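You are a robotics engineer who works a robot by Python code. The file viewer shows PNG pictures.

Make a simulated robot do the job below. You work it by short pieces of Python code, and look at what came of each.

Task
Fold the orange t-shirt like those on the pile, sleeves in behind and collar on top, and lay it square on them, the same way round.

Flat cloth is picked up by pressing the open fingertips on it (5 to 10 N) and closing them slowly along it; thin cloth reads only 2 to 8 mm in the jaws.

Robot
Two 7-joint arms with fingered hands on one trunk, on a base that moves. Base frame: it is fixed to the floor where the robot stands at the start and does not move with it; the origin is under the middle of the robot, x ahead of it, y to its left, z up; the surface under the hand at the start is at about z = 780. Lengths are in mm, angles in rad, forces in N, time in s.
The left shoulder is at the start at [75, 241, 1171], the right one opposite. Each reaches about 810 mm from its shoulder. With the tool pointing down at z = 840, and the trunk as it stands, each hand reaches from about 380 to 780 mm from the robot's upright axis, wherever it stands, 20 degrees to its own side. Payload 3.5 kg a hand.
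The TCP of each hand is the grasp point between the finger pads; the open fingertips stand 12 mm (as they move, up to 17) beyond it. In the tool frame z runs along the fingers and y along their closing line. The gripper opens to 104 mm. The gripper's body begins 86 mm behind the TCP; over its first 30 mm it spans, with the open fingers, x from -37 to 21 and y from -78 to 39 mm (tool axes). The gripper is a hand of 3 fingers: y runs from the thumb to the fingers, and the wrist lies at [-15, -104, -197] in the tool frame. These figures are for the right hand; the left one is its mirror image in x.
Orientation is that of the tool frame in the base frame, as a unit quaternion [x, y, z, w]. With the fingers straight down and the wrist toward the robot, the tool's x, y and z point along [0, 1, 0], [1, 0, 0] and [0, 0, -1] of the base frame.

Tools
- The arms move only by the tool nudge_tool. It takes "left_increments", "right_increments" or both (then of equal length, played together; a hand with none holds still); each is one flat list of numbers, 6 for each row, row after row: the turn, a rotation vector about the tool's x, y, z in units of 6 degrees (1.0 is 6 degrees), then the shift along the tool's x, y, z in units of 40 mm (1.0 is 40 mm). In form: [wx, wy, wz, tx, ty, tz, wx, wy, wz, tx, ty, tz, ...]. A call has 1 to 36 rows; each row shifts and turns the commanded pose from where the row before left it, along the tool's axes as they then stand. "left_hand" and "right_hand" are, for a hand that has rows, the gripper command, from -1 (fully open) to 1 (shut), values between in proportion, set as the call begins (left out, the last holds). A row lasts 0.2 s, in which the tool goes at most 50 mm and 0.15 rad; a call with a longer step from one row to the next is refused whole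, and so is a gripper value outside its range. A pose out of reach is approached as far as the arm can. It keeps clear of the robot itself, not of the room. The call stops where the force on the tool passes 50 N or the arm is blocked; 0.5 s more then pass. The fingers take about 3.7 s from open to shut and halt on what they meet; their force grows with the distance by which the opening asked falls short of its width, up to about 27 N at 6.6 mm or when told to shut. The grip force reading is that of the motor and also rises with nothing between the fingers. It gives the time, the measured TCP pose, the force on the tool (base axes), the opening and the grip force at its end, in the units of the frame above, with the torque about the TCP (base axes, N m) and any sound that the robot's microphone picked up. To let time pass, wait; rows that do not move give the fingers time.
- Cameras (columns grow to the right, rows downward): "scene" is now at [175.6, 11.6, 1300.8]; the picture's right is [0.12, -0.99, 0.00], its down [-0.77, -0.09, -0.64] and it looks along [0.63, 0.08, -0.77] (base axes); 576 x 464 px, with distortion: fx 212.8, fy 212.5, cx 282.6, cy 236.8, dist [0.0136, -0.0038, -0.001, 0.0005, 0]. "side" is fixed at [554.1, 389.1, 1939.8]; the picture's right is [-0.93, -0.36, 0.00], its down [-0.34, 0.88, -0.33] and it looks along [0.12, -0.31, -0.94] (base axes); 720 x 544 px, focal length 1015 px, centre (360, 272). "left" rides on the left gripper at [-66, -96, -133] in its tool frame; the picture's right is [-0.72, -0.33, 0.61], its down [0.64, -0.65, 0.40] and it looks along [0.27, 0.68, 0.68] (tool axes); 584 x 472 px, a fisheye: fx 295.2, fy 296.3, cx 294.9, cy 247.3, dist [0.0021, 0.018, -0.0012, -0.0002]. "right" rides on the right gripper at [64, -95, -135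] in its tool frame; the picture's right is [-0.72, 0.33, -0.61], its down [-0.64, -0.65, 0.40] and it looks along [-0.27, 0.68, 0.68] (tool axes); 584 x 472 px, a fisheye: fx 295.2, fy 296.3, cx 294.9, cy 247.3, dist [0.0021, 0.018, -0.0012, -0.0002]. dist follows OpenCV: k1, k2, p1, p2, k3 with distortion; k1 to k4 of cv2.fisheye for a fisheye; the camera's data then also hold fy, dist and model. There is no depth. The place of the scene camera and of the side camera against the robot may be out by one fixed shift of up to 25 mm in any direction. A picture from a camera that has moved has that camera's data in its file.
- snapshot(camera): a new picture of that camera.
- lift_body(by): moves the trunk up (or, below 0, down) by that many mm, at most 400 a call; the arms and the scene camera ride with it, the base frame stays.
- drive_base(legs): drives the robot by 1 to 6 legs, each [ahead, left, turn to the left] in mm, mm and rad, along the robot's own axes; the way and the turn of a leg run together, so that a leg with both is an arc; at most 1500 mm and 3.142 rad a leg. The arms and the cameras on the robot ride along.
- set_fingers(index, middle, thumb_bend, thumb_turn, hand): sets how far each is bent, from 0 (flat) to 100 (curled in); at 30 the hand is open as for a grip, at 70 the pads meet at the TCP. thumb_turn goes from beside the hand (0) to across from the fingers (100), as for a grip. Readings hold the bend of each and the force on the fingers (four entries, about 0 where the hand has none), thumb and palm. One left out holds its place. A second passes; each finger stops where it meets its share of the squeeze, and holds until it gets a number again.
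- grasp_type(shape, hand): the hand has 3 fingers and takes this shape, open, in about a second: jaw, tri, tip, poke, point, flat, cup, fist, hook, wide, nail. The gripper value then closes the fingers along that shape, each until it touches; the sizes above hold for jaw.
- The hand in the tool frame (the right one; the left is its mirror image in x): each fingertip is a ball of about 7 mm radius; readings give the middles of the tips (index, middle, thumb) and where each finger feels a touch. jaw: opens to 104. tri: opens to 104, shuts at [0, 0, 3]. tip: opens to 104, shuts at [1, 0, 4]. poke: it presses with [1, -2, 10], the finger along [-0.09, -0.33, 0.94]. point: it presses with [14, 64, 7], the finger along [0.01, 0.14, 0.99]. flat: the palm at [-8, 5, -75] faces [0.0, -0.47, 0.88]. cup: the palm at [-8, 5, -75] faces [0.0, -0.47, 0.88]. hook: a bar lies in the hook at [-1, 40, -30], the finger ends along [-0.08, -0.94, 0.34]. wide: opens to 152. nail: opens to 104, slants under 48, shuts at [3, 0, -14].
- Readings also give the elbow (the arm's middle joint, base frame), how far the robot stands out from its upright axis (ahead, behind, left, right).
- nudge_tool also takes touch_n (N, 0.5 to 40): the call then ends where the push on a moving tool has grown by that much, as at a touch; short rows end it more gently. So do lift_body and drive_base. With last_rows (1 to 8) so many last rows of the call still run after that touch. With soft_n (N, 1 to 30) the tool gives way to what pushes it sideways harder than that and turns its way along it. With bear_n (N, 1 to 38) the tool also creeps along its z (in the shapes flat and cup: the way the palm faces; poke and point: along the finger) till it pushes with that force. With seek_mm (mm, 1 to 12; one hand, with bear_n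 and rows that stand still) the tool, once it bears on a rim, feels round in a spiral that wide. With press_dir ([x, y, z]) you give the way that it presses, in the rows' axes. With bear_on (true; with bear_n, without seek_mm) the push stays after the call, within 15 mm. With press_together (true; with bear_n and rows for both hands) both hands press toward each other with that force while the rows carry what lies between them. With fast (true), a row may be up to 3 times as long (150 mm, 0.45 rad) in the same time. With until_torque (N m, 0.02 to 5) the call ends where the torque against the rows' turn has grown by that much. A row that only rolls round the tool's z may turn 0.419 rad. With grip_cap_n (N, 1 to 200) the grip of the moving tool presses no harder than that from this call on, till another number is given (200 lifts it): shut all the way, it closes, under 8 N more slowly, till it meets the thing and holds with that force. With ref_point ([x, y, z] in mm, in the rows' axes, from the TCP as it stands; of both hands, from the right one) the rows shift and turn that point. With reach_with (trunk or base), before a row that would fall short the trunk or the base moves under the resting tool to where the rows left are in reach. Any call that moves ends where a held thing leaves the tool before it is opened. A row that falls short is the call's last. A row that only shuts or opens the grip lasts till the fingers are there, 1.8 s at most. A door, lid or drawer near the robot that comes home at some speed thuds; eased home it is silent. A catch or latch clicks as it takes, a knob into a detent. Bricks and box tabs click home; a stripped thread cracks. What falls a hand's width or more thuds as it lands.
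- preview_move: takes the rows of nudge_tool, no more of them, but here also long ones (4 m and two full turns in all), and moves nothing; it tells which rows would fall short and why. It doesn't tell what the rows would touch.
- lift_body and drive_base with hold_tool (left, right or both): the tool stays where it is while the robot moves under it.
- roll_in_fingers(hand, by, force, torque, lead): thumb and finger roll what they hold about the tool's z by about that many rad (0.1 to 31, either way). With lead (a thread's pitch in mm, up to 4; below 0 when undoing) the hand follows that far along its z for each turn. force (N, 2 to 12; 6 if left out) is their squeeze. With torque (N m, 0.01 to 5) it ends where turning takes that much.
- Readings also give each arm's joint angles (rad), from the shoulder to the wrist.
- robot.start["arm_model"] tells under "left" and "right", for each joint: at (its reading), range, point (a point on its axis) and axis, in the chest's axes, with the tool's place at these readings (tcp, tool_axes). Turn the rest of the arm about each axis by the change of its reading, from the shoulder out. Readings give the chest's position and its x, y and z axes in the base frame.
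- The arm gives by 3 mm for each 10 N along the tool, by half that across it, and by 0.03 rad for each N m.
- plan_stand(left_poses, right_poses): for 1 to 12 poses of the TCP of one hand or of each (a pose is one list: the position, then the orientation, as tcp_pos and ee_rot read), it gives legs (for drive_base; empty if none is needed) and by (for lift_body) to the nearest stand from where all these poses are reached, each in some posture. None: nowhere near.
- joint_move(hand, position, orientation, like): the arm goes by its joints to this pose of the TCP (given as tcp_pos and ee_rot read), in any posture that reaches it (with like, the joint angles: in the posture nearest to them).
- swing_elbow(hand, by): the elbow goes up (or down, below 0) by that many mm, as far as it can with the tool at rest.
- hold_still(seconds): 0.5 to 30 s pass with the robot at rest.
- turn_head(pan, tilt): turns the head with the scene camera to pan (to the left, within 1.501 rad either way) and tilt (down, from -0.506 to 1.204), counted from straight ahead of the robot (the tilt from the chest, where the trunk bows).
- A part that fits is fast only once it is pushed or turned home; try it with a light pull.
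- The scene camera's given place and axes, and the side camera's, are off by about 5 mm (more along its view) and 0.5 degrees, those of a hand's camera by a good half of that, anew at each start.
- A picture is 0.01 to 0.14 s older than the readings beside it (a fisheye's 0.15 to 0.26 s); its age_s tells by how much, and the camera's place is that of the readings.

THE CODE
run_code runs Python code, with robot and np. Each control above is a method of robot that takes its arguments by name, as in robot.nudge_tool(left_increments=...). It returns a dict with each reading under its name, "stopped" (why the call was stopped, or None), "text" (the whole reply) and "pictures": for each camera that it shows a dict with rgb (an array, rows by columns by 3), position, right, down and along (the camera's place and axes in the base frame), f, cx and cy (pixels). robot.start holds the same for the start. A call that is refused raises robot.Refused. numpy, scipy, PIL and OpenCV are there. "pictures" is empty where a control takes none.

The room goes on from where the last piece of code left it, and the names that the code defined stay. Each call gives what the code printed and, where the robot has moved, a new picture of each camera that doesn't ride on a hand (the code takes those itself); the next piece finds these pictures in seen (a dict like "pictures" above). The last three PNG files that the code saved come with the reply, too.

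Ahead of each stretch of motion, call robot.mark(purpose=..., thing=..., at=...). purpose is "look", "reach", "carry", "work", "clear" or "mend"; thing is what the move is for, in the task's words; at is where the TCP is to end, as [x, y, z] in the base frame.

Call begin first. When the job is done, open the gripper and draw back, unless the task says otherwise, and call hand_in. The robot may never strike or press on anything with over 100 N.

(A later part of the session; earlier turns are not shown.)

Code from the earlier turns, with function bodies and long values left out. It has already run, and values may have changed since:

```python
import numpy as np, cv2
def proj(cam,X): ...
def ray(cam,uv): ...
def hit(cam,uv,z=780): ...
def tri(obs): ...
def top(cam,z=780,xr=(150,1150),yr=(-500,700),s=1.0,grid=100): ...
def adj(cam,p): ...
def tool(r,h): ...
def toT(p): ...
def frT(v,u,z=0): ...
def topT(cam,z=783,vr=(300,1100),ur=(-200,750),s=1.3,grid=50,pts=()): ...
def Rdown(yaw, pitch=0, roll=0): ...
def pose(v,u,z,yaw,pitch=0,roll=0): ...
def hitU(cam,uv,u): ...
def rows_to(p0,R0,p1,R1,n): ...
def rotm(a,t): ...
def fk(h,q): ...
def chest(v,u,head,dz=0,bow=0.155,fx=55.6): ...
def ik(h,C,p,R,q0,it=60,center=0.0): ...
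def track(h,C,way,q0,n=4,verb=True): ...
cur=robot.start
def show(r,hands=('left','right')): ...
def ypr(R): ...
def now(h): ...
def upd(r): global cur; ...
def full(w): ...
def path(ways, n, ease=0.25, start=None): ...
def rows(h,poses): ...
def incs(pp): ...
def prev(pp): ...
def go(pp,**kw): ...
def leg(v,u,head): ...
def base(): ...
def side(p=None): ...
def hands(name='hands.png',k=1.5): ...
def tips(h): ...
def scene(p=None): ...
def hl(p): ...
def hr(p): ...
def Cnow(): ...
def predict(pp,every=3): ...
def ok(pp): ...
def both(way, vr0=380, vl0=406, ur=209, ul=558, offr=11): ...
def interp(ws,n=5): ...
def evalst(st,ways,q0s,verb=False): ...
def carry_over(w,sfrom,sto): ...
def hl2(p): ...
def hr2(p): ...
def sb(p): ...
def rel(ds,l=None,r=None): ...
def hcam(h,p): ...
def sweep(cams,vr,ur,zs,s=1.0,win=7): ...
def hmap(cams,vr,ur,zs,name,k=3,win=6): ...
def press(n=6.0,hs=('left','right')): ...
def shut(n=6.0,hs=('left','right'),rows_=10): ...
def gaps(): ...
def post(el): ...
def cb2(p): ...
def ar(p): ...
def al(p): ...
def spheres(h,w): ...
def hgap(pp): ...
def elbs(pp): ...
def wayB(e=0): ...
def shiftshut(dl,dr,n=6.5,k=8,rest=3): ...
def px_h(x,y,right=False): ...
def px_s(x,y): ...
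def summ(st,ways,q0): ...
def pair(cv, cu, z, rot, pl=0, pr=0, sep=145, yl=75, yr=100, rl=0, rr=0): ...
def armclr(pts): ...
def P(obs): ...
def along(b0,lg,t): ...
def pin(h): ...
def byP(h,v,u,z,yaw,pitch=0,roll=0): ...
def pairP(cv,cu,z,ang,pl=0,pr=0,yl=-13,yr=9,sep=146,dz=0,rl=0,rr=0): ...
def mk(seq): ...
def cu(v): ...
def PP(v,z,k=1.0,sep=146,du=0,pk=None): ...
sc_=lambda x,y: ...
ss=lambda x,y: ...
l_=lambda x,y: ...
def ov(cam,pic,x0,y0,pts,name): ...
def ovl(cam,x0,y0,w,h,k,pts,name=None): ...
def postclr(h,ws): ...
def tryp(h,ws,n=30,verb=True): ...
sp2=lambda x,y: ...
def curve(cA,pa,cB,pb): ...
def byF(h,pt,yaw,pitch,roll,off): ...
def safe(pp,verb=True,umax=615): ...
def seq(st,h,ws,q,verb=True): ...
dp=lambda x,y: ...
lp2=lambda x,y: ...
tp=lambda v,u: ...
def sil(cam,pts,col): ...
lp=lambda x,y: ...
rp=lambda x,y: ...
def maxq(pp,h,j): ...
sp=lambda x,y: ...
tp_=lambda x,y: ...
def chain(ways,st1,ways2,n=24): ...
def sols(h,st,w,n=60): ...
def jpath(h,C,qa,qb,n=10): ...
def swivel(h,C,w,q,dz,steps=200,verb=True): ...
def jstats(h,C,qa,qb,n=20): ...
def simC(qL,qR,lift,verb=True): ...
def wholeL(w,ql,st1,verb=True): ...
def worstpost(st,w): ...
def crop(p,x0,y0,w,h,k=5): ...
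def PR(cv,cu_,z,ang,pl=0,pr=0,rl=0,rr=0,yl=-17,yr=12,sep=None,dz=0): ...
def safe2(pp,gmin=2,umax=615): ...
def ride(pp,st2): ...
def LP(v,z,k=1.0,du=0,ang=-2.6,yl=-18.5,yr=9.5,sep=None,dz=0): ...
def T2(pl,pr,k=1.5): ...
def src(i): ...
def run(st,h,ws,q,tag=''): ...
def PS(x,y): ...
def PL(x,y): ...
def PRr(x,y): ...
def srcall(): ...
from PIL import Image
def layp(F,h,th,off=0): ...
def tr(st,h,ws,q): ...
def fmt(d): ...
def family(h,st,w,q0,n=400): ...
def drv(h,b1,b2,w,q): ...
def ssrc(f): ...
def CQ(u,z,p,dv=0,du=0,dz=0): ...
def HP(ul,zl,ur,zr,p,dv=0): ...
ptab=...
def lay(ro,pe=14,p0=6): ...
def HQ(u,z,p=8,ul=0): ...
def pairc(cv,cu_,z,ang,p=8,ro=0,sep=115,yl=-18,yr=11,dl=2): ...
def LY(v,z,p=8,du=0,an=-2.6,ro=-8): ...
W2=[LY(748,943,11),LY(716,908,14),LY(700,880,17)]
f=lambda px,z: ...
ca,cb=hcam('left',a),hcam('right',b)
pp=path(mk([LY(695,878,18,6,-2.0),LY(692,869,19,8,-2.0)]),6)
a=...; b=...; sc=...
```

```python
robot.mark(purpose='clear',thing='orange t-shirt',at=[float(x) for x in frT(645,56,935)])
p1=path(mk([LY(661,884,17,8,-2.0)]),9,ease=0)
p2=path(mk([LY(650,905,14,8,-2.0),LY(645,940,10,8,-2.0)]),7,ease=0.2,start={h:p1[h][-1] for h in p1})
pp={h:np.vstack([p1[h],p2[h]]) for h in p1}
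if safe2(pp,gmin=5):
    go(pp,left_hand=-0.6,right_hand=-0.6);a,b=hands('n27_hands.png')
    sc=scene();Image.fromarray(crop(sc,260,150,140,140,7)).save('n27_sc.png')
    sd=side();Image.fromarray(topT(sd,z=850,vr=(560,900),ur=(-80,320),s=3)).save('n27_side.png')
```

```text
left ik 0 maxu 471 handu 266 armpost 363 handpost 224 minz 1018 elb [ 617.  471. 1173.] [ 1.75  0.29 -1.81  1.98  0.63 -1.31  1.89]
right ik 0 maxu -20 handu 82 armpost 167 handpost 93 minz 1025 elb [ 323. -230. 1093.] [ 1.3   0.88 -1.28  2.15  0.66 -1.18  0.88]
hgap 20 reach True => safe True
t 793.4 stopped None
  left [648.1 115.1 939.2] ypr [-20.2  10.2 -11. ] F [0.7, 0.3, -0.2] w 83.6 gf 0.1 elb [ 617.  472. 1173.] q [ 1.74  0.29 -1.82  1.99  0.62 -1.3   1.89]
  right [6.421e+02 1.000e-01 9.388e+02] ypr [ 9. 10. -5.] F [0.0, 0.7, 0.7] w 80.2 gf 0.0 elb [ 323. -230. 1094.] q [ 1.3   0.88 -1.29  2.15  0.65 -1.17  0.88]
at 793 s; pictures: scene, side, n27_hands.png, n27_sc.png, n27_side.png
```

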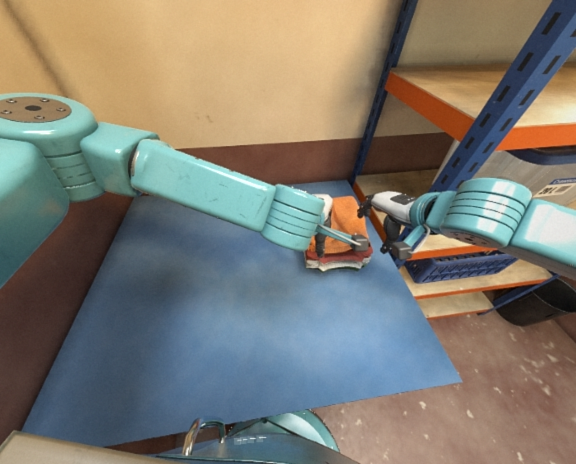

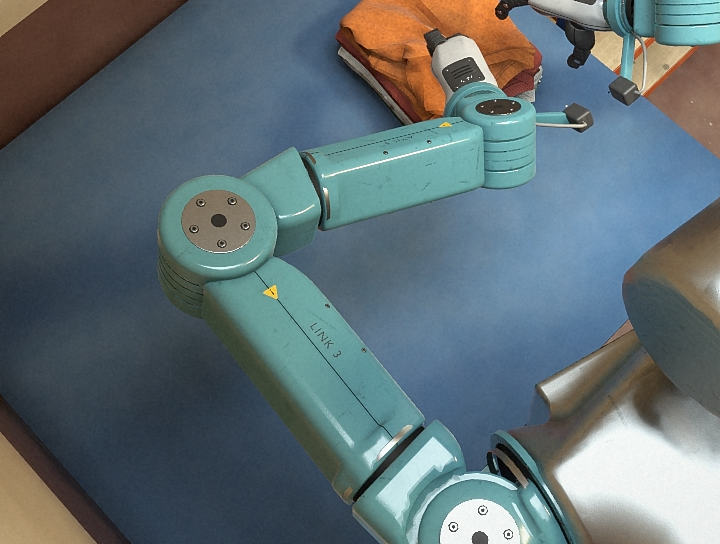

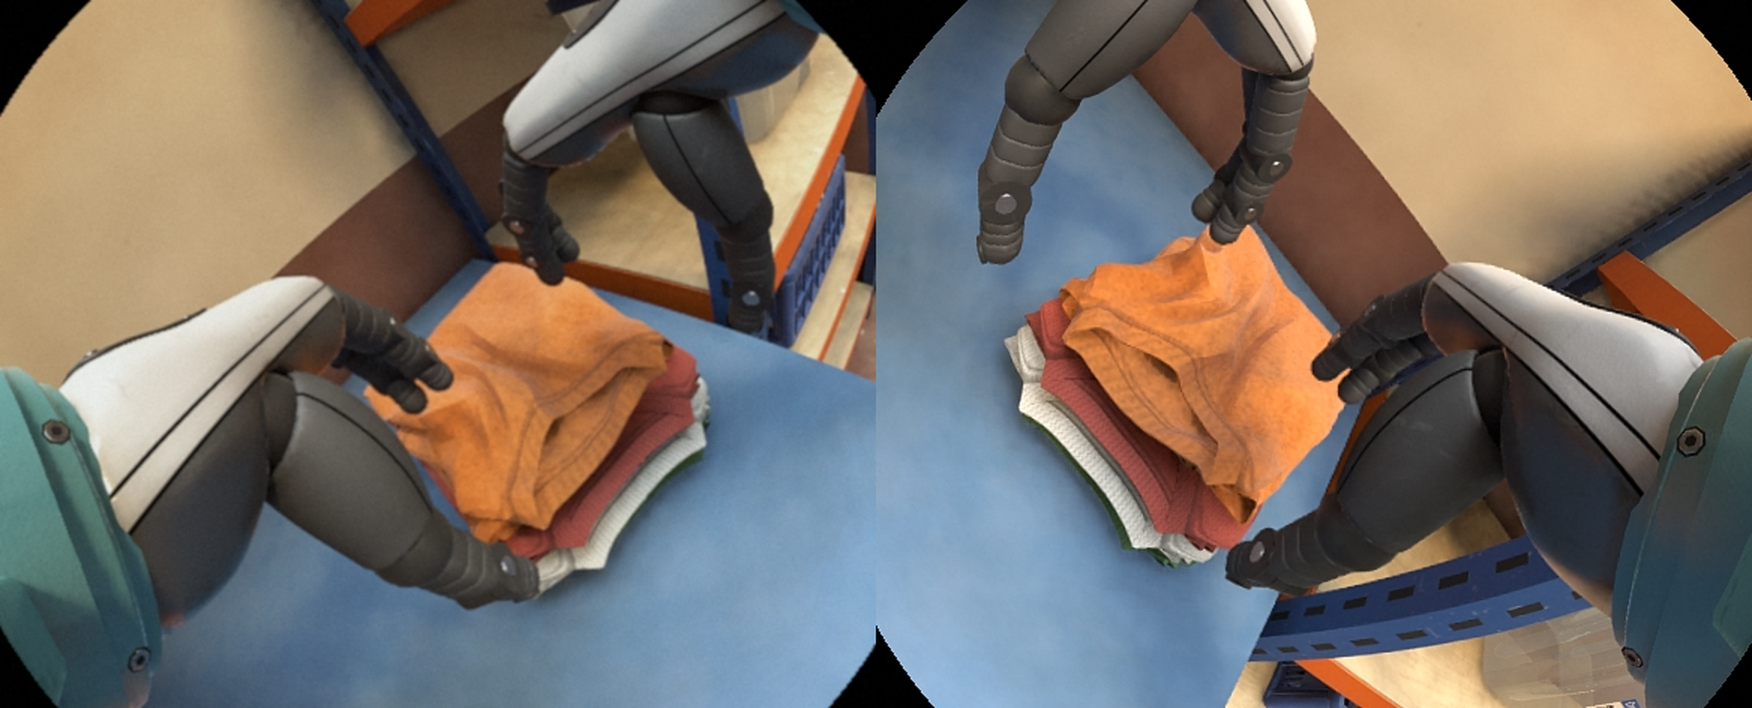

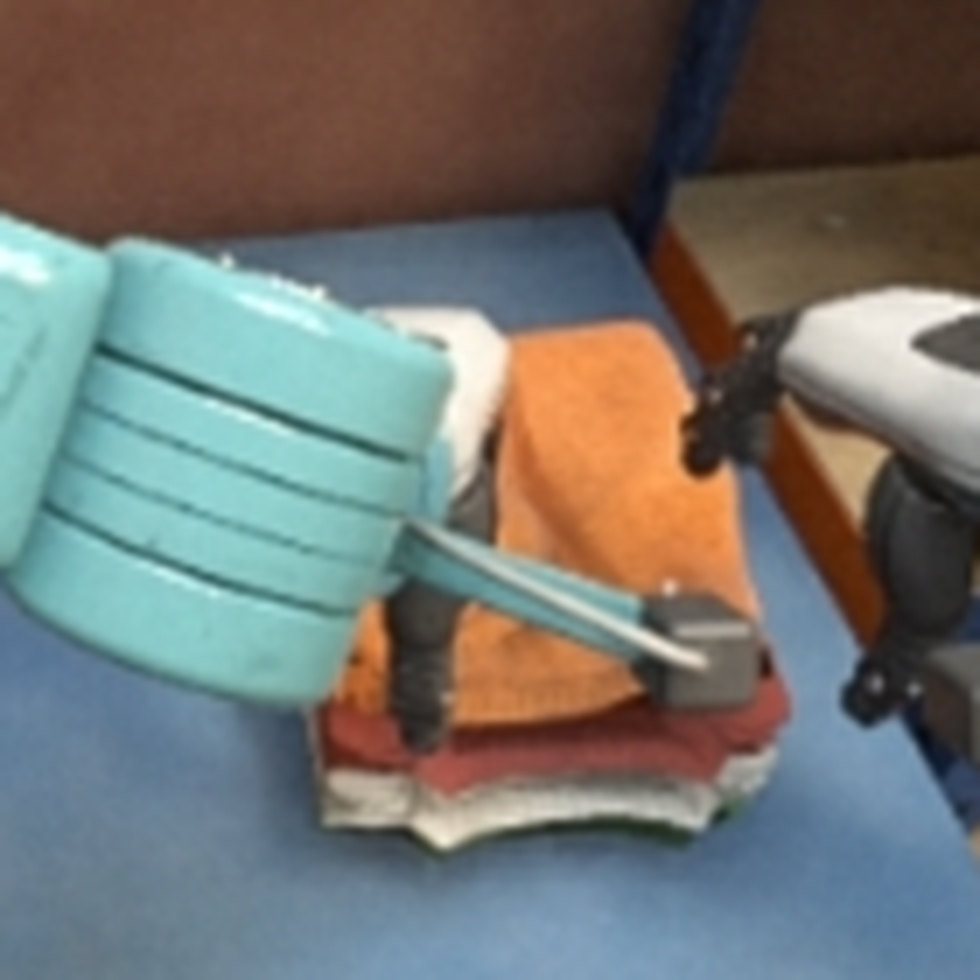

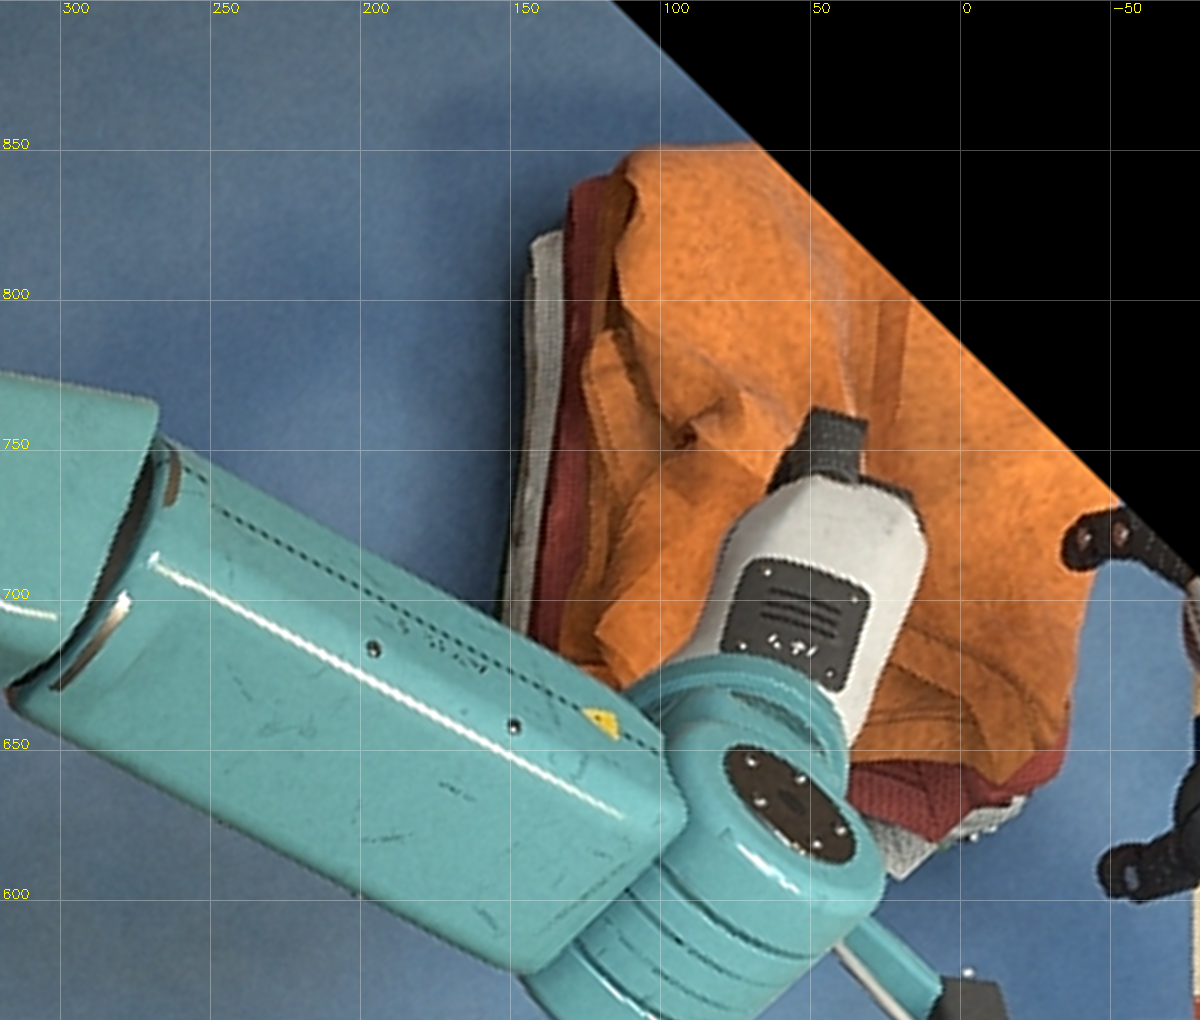

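```python
ca,cb=hcam('left',a),hcam('right',b)
Image.fromarray(np.hstack([crop(a,235,160,245,250,4),crop(b,80,140,245,250,4)])).save('n27_zoom.png')
ptab(ca,cb,(620,860),(-60,140),836,np.arange(830,910,1.5),thr=0.5,win=6)
Image.fromarray(np.hstack([topT(c,z=862,vr=(590,900),ur=(-90,170),s=3.3,grid=25) for c in(ca,cb)])).save('n27_rect.png')
Image.fromarray(crop(sd,325,0,230,170,6)).save('n27_szoom.png')
```

```text
130  115  100   85   70   55   40   25   10   -5  -20  -35  -50
 850    70    .    .   13   45    .   31   33   36   61    .   39   37
 835     .   49    .    .    .    .   31   34   37   36    .   43   67
 820     .   52    .    .    .    .   30   40   43    .    .    .   63
 805    39    .    .    .    .    9   25   37   51    .   21    .   61
 790    24    .   -1    .    .    .   28   36    .    .    .    .    .
 775    28   30    .    .    .    .   30   36    .    .   66    .    .
 760    21   33    .   34   -6   49    .   36   39    .   70    .   40
 745    24   39   73   43    .   52    .   34   40    .   70   37   37
 730     .    .   43   54   51   52    .   21   43   37   45   40   37
 715     .   36   39   48   51   48   -3   28   36    .    .   25    .
 700    36   37   36   43   45   39   21   25   37    .   13   16   15
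 685    33   37   36   36   34   34   25   31    .    .   25   22    .
 670    22   37   37   33   34   19   42   43   51   45   63   69   24
 655     .   22   37   22   19   22   30   49   46   -6   66   72    .
 640     .    4   22   28   25   28   33   43   -6   72   -6    .    .
 625    -6   -6    .   40   37   -6   22   -4    0    .   61    .    .
at 793 s; pictures: n27_zoom.png, n27_rect.png, n27_szoom.png
```

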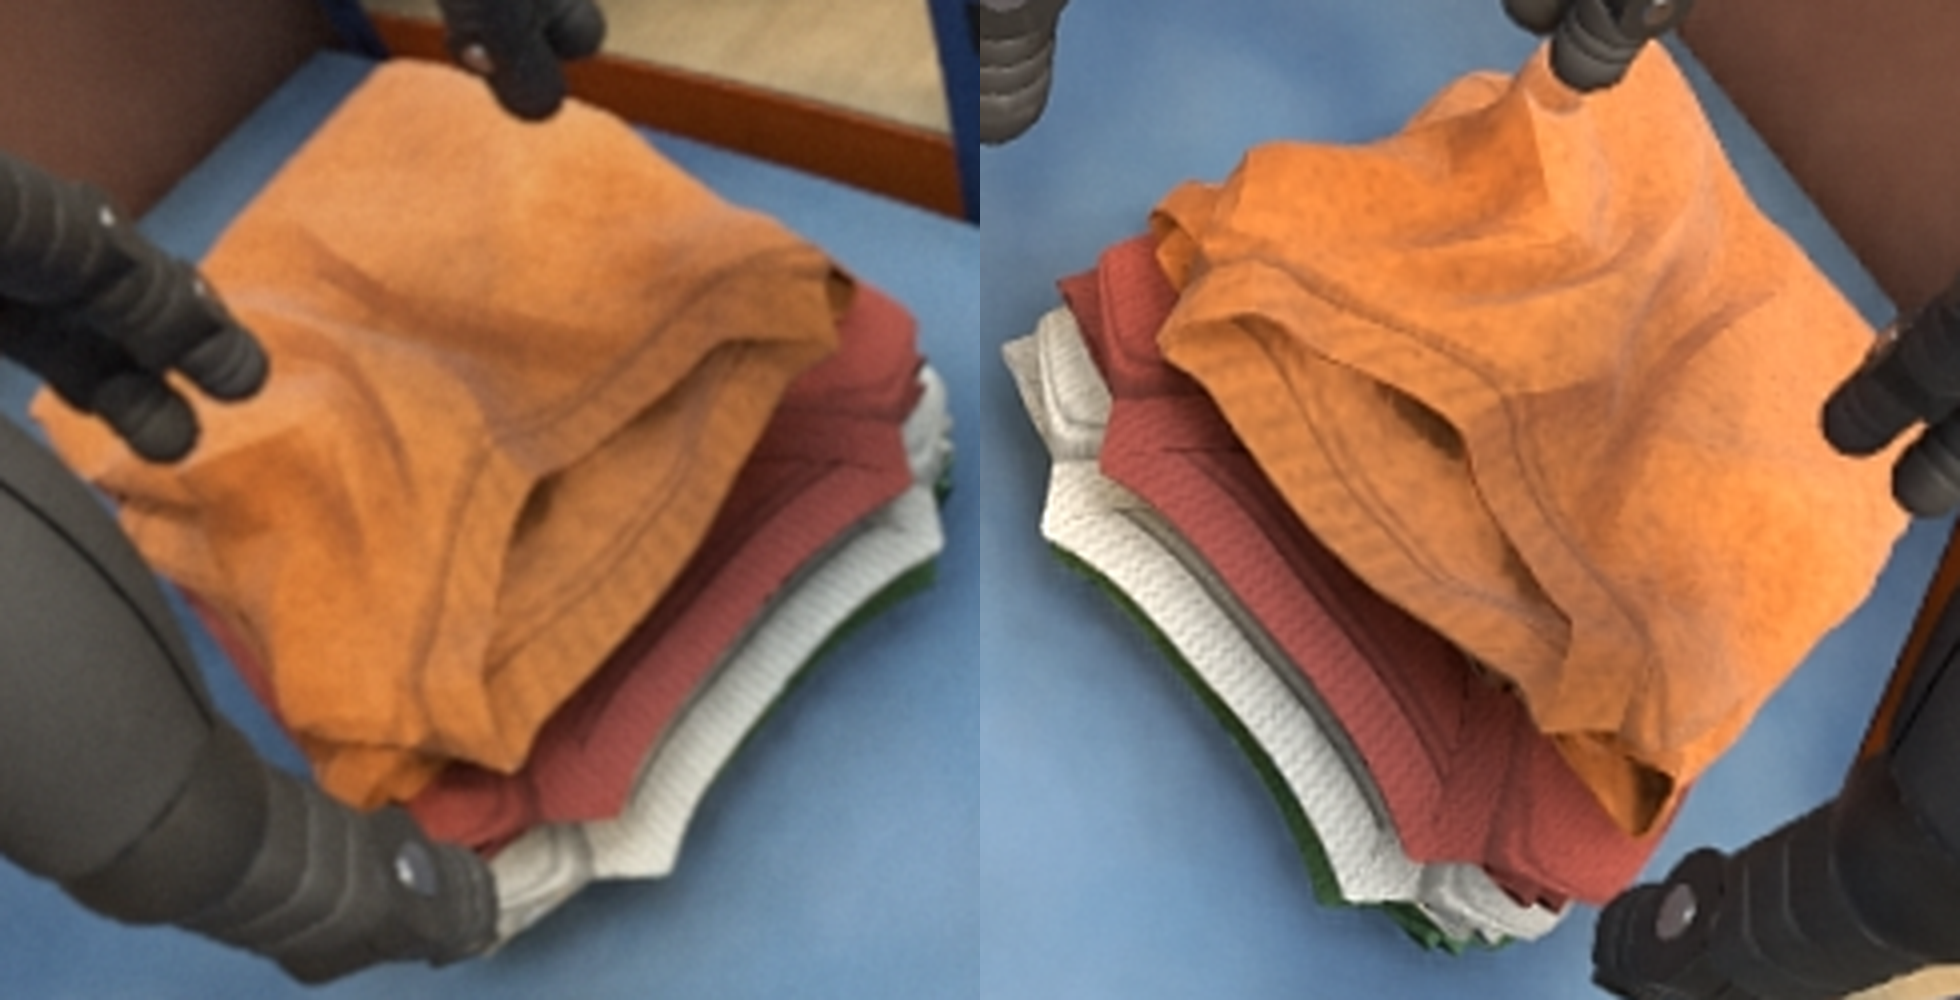

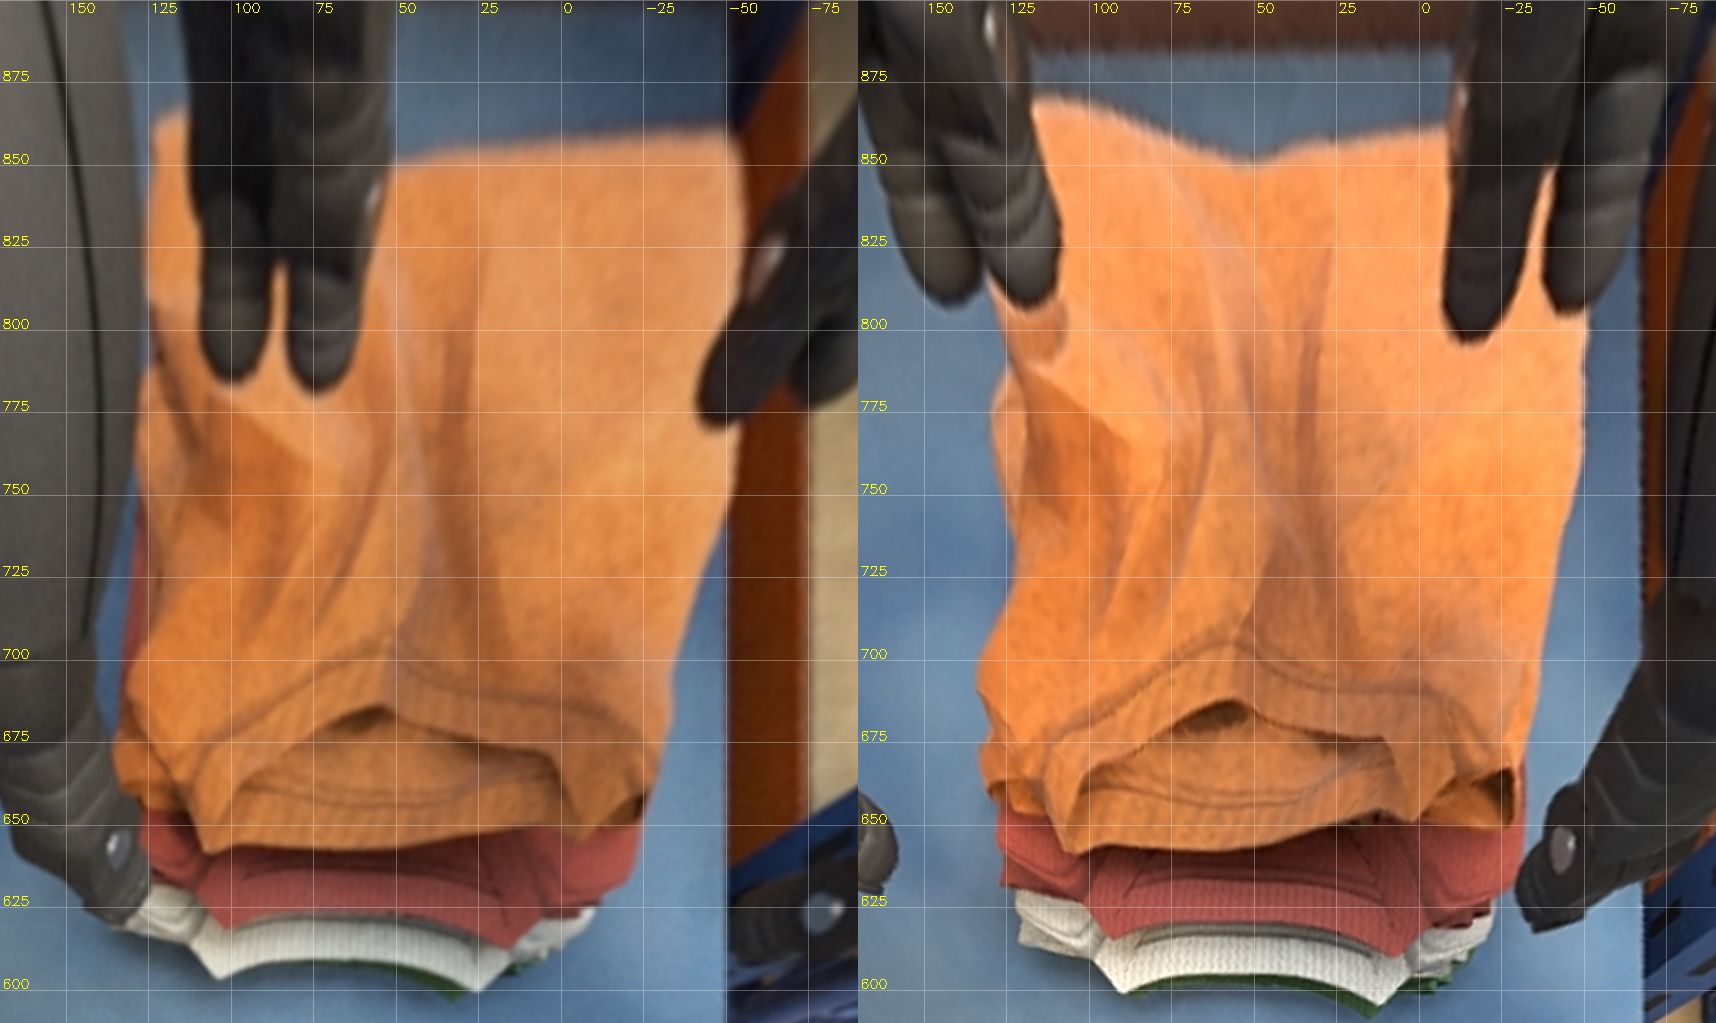

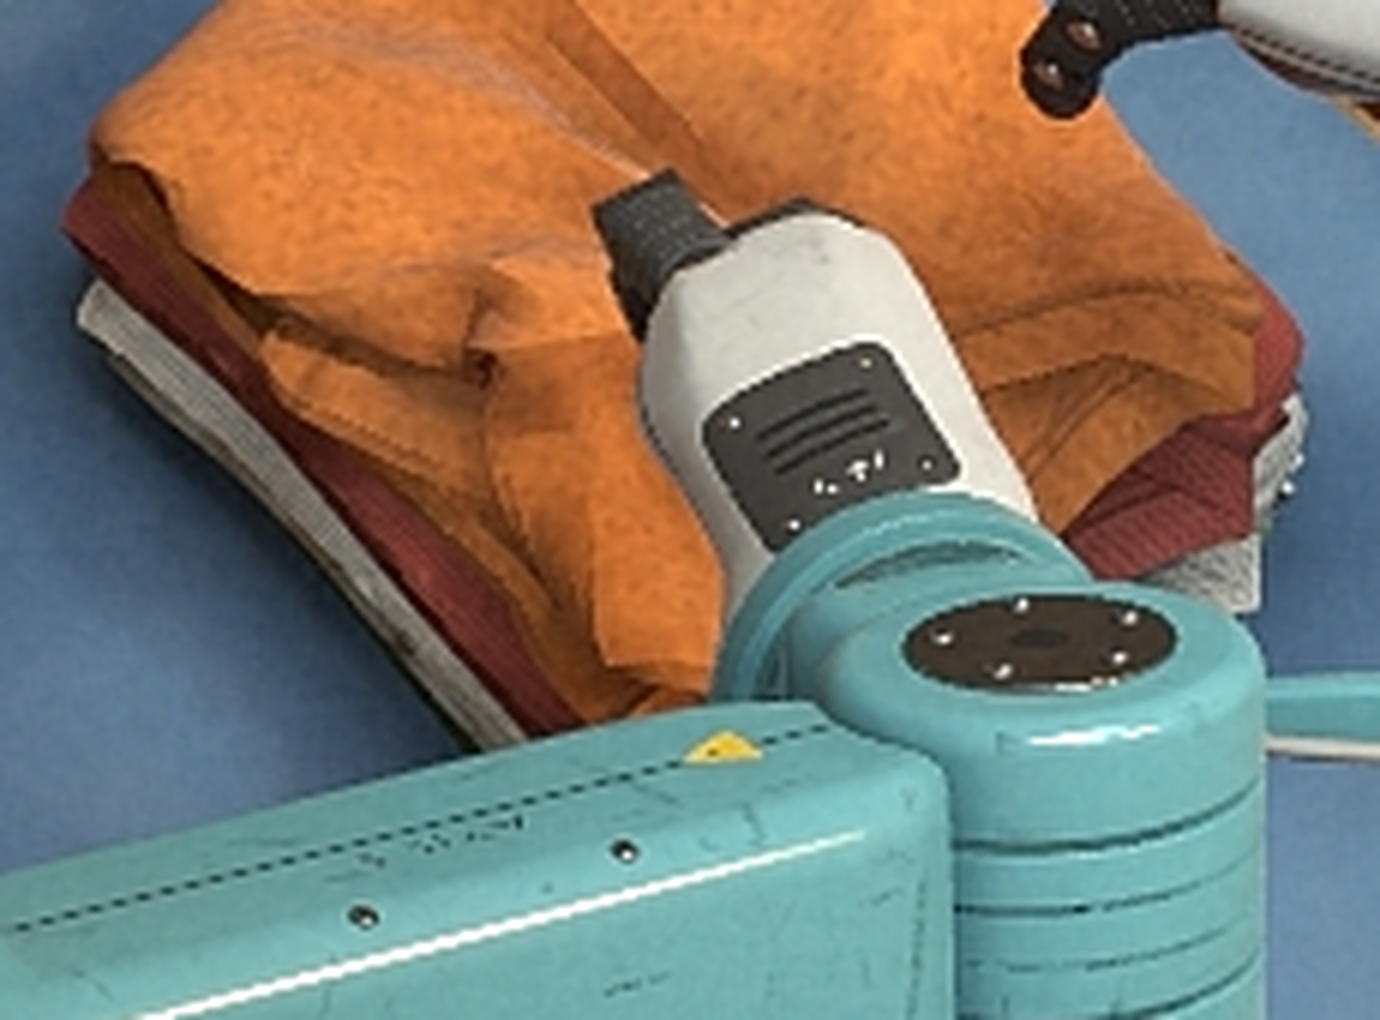

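```python
def span_pose(F,T,hz,roll,pitch=0):
    F=np.array(F,float);T=np.array(T,float);d=F-T;yaw=np.degrees(np.arctan2(d[1],d[0]));R=Rdown(yaw,pitch,roll)
    c=(F+T)/2;off=toT(R@np.array([0,0,3.5]));return np.r_[c[0]-off[0],c[1]-off[1],836+hz+7-off[2],yaw,pitch,roll],np.linalg.norm(d)-14
for rl,rr in[(-11,-3),(-16,-2),(-20,-2),(-20,2)]:
    L0,oL0=span_pose((754,82),(674,112),17,rl);L1,oL1=span_pose((755,100),(656,119),16,rl)
    R0,oR0=span_pose((762,-4),(677,-14),13,rr);R1,oR1=span_pose((762,-6),(661,-16),13,rr)
    up=lambda w,dz:w+[0,0,dz,0,0,0]
    pp=path({'left':[up(L0,55),L0,L1,up(L1,60)],'right':[up(R0,59),R0,R1,up(R1,64)]},20);print(rl,rr,L0.round(1),L1.round(1),R0.round(1),R1.round(1),np.round([oL0,oL1,oR0,oR1]));safe2(pp,gmin=5)
```

```text
-11 -3 [714.2  97.6 863.4 -20.6   0.  -11. ] [705.6 110.2 862.4 -10.9   0.  -11. ] [719.5  -8.8 859.5   6.7   0.   -3. ] [711.5 -10.8 859.5   5.7   0.   -3. ] [71. 87. 72. 87.]
left ik 0 maxu 472 handu 259 armpost 319 handpost 203 minz 1053 elb [ 615.  456. 1168.] [ 1.72  0.24 -1.77  1.65  0.88 -1.22  1.75]
right ik 0 maxu -20 handu 82 armpost 110 handpost 65 minz 1057 elb [ 383. -191. 1101.] [ 1.4   0.65 -1.3   1.7   0.89 -1.18  0.68]
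hgap -6 reach True => safe False
-16 -2 [714.3  97.9 863.4 -20.6   0.  -16. ] [705.7 110.4 862.4 -10.9   0.  -16. ] [719.5  -8.9 859.5   6.7   0.   -2. ] [711.5 -10.9 859.5   5.7   0.   -2. ] [71. 87. 72. 87.]
left ik 0 maxu 478 handu 260 armpost 334 handpost 208 minz 1048 elb [ 617.  473. 1160.] [ 1.69  0.29 -1.75  1.7   0.83 -1.15  1.79]
right ik 0 maxu -20 handu 82 armpost 107 handpost 61 minz 1057 elb [ 382. -192. 1100.] [ 1.4   0.66 -1.3   1.69  0.91 -1.17  0.68]
hgap 10 reach True => safe True
-20 -2 [714.4  98.1 863.3 -20.6   0.  -20. ] [705.7 110.7 862.3 -10.9   0.  -20. ] [719.5  -8.9 859.5   6.7   0.   -2. ] [711.5 -10.9 859.5   5.7   0.   -2. ] [71. 87. 72. 87.]
left ik 0 maxu 486 handu 261 armpost 346 handpost 212 minz 1043 elb [ 617.  486. 1152.] [ 1.66  0.34 -1.73  1.73  0.79 -1.1   1.83]
right ik 0 maxu -20 handu 82 armpost 107 handpost 61 minz 1057 elb [ 382. -192. 1100.] [ 1.4   0.66 -1.3   1.69  0.91 -1.17  0.68]
hgap 21 reach True => safe True
-20 2 [714.4  98.1 863.3 -20.6   0.  -20. ] [705.7 110.7 862.3 -10.9   0.  -20. ] [719.5  -9.1 859.5   6.7   0.    2. ] [711.5 -11.1 859.5   5.7   0.    2. ] [71. 87. 72. 87.]
left ik 0 maxu 486 handu 261 armpost 346 handpost 212 minz 1043 elb [ 617.  486. 1152.] [ 1.66  0.34 -1.73  1.73  0.79 -1.1   1.83]
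right ik 0 maxu -21 handu 81 armpost 95 handpost 47 minz 1056 elb [ 376. -196. 1099.] [ 1.39  0.68 -1.28  1.68  0.97 -1.12  0.66]
hgap 21 reach True => safe True
at 793 s; pictures: scene, side
```

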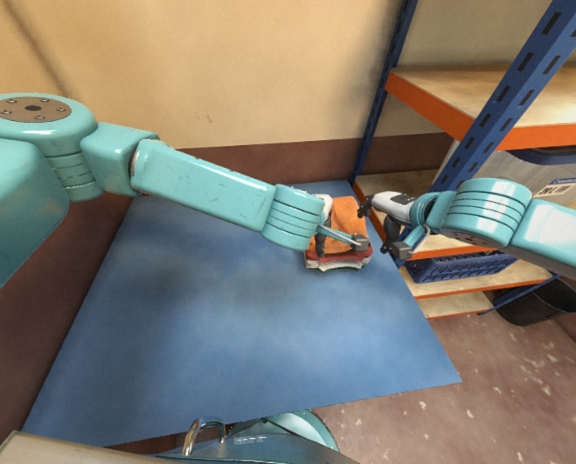

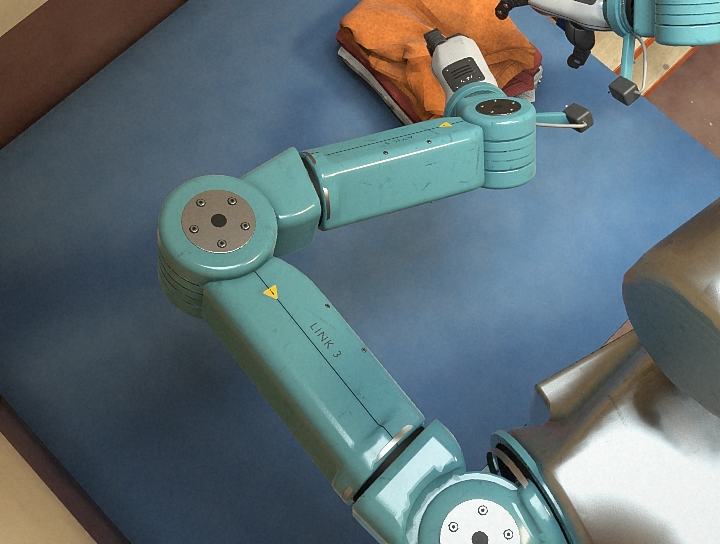

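```python
rl,rr=-16,-2
L0,oL0=span_pose((754,82),(674,112),18,rl);L1,oL1=span_pose((755,100),(656,119),17,rl)
R0,oR0=span_pose((762,-4),(677,-14),16,rr);R1,oR1=span_pose((762,-6),(661,-16),16,rr)
robot.mark(purpose='work',thing='orange t-shirt',at=[float(x) for x in frT(*L1[:3])])
pp=path({'left':[up(L0,62)+[-12,3,0,0,2,1],up(L0,35),L0],'right':[up(R0,64)+[-12,2,0,0,2,0],up(R0,37),R0]},13)
if safe2(pp,gmin=5):
    go(pp,left_hand=-0.37,right_hand=-0.39);print(np.round(tips('left')),np.round(tips('right')));print(cur['left_finger forces'],cur['right_finger forces'])
    a,b=hands('n28_hands.png')
    sd=side();Image.fromarray(topT(sd,z=855,vr=(560,900),ur=(-80,320),s=3)).save('n28_side.png')
```

```text
left ik 0 maxu 477 handu 260 armpost 334 handpost 208 minz 1050 elb [ 613.  466. 1131.] [ 1.6   0.27 -1.82  1.54  0.79 -0.91  1.63]
right ik 0 maxu -20 handu 82 armpost 107 handpost 61 minz 1060 elb [ 382. -181. 1074.] [ 1.31  0.62 -1.34  1.59  0.83 -1.04  0.66]
hgap 15 reach True => safe True
t 796.5 stopped None
  left [714.8  96.9 867.1] ypr [-20.5   0.6 -16.4] F [1.5, -0.9, 5.2] w 66.6 gf 5.0 elb [ 614.  467. 1131.] q [ 1.61  0.27 -1.82  1.55  0.78 -0.91  1.64]
  right [720.1  -8.6 865.2] ypr [ 6.8  0.6 -2. ] F [-0.7, 0.7, 6.5] w 72.8 gf 0.0 elb [ 381. -182. 1072.] q [ 1.31  0.62 -1.34  1.6   0.82 -1.04  0.66]
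[[749.  78. 865.]
 [757.  91. 861.]
 [679. 109. 863.]] [[761.   2. 861.]
 [764. -15. 863.]
 [677. -14. 861.]]
[0.1, 0.0, 0.1, 0.0, 0.0, 0.1] [0.0, 0.0, 0.1, 0.1, 0.1, 0.1]
at 797 s; pictures: scene, side, n28_hands.png, n28_side.png
```

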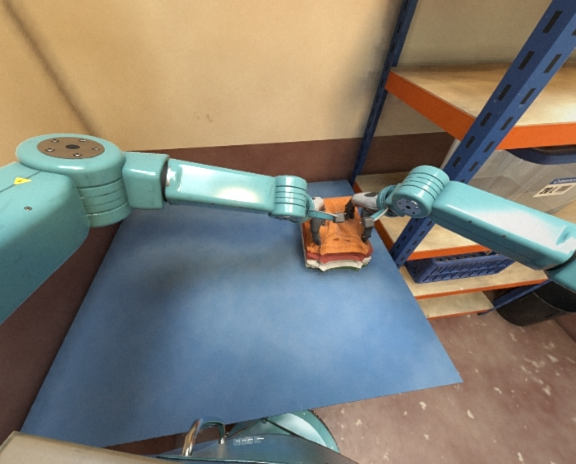

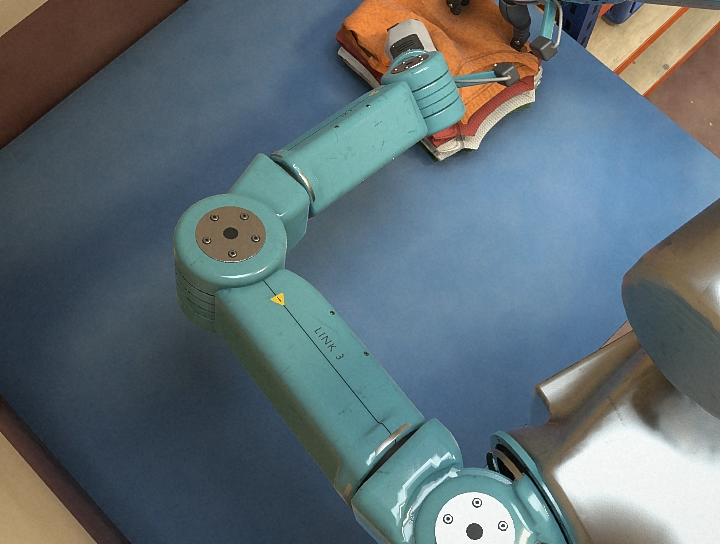

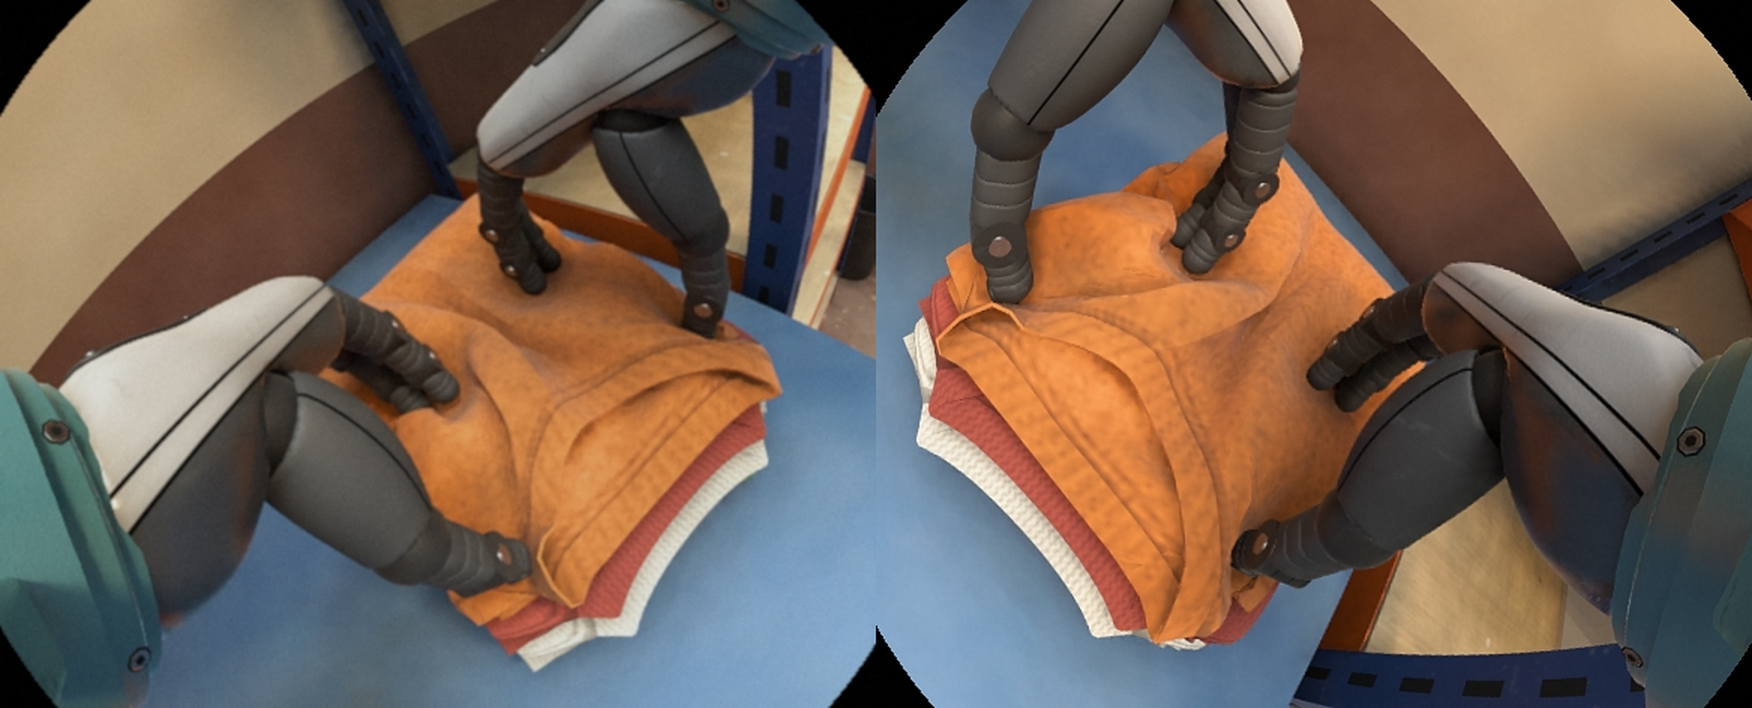

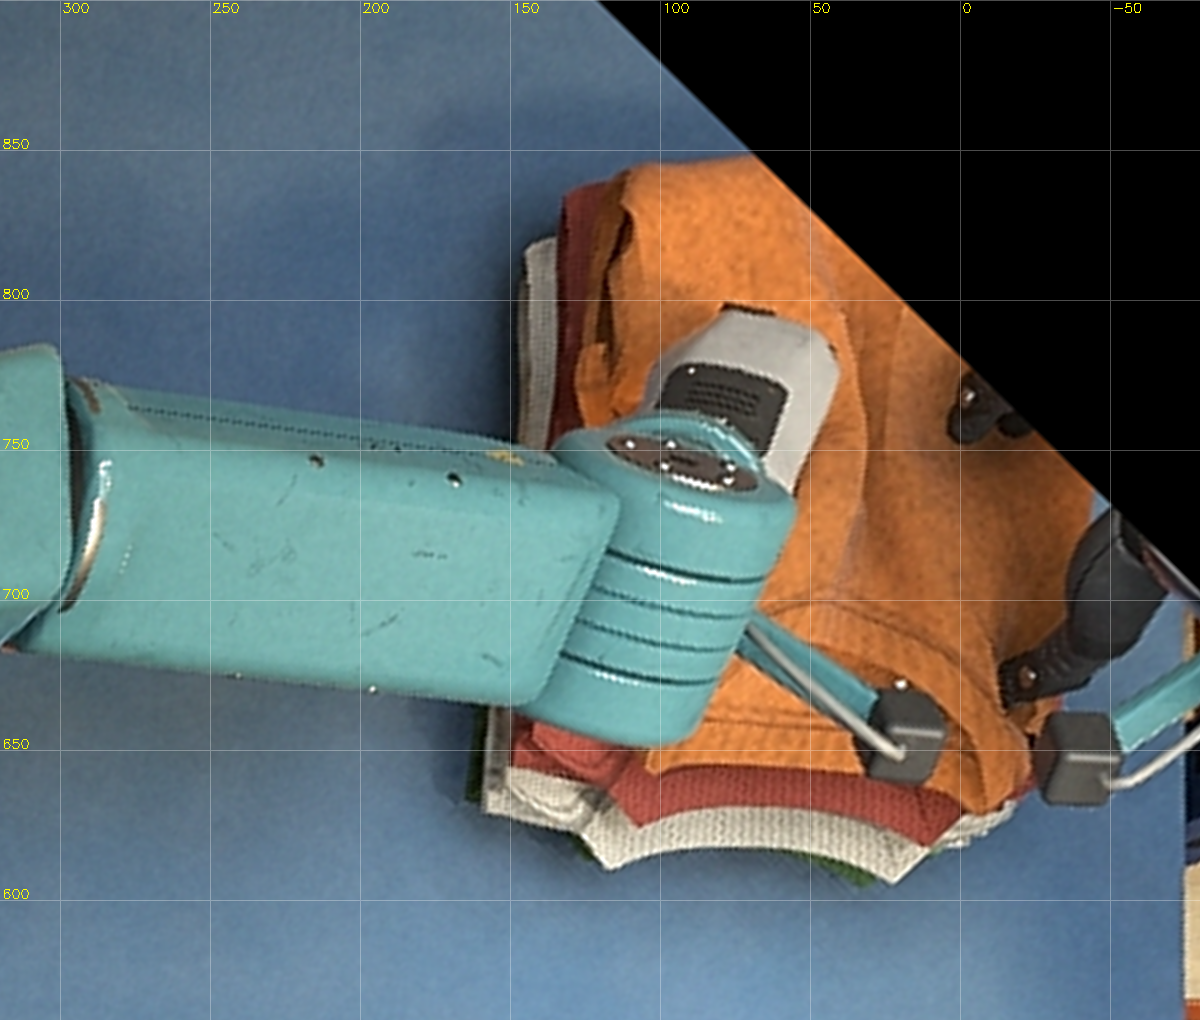

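```python
Ln,Rn=now('left'),now('right')
La=Ln+[0,0.5,4.5,0,0,0];Ra=Rn+[0,0,2.5,0,0,0]
Lb=np.r_[706.5,109,La[2],-11.5,0.5,-16.3];Rb=np.r_[713,-9.5,Ra[2],6,0.5,-2]
Lm=La+(Lb-La)*[0.5,0.25,0,0.25,0,0];Rm=Ra+(Rb-Ra)*0.5
Lm2=La+(Lb-La)*[0.9,0.5,0,0.5,0,0];Rm2=Ra+(Rb-Ra)*0.9
Lm3=La+(Lb-La)*[1,0.75,0,0.75,0,0]
pp={'left':np.array([La+[-1.5,0,0,0,0,0],Lm,Lm2,Lm3,Lb,Lb]),'right':np.array([Ra+[-1.5,0,0,0,0,0],Rm,Rm2,Rb,Rb,Rb])}
if safe2(pp,gmin=5):
    go(pp,left_hand=-0.67,right_hand=-0.64);print(np.round(tips('left')),np.round(tips('right')))
    a,b=hands('n29_hands.png')
    sd=side();Image.fromarray(topT(sd,z=855,vr=(560,900),ur=(-80,320),s=3)).save('n29_side.png')
```

```text
left ik 0 maxu 469 handu 250 armpost 335 handpost 208 minz 1055 elb [ 613.  468. 1130.] [ 1.61  0.28 -1.81  1.64  0.71 -1.08  1.83]
right ik 0 maxu -29 handu 75 armpost 109 handpost 62 minz 1064 elb [ 377. -186. 1073.] [ 1.31  0.64 -1.33  1.64  0.81 -1.06  0.69]
hgap 11 reach True => safe True
t 798.7 stopped None
  left [705.5 109.7 870. ] ypr [-11.4   0.  -16. ] F [1.0, -0.7, 1.5] w 87.0 gf 0.0 elb [ 613.  468. 1128.] q [ 1.6   0.27 -1.8   1.64  0.72 -1.09  1.82]
  right [713.6  -9.5 866.7] ypr [ 5.8  0.4 -2.2] F [2.2, -0.3, 4.4] w 59.5 gf 7.7 elb [ 379. -186. 1073.] q [ 1.31  0.64 -1.33  1.64  0.8  -1.06  0.7 ]
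[[754.  94. 868.]
 [758. 109. 863.]
 [655. 120. 867.]] [[753.  -1. 860.]
 [760. -16. 863.]
 [685. -11. 862.]]
at 799 s; pictures: scene, side, n29_hands.png, n29_side.png
```

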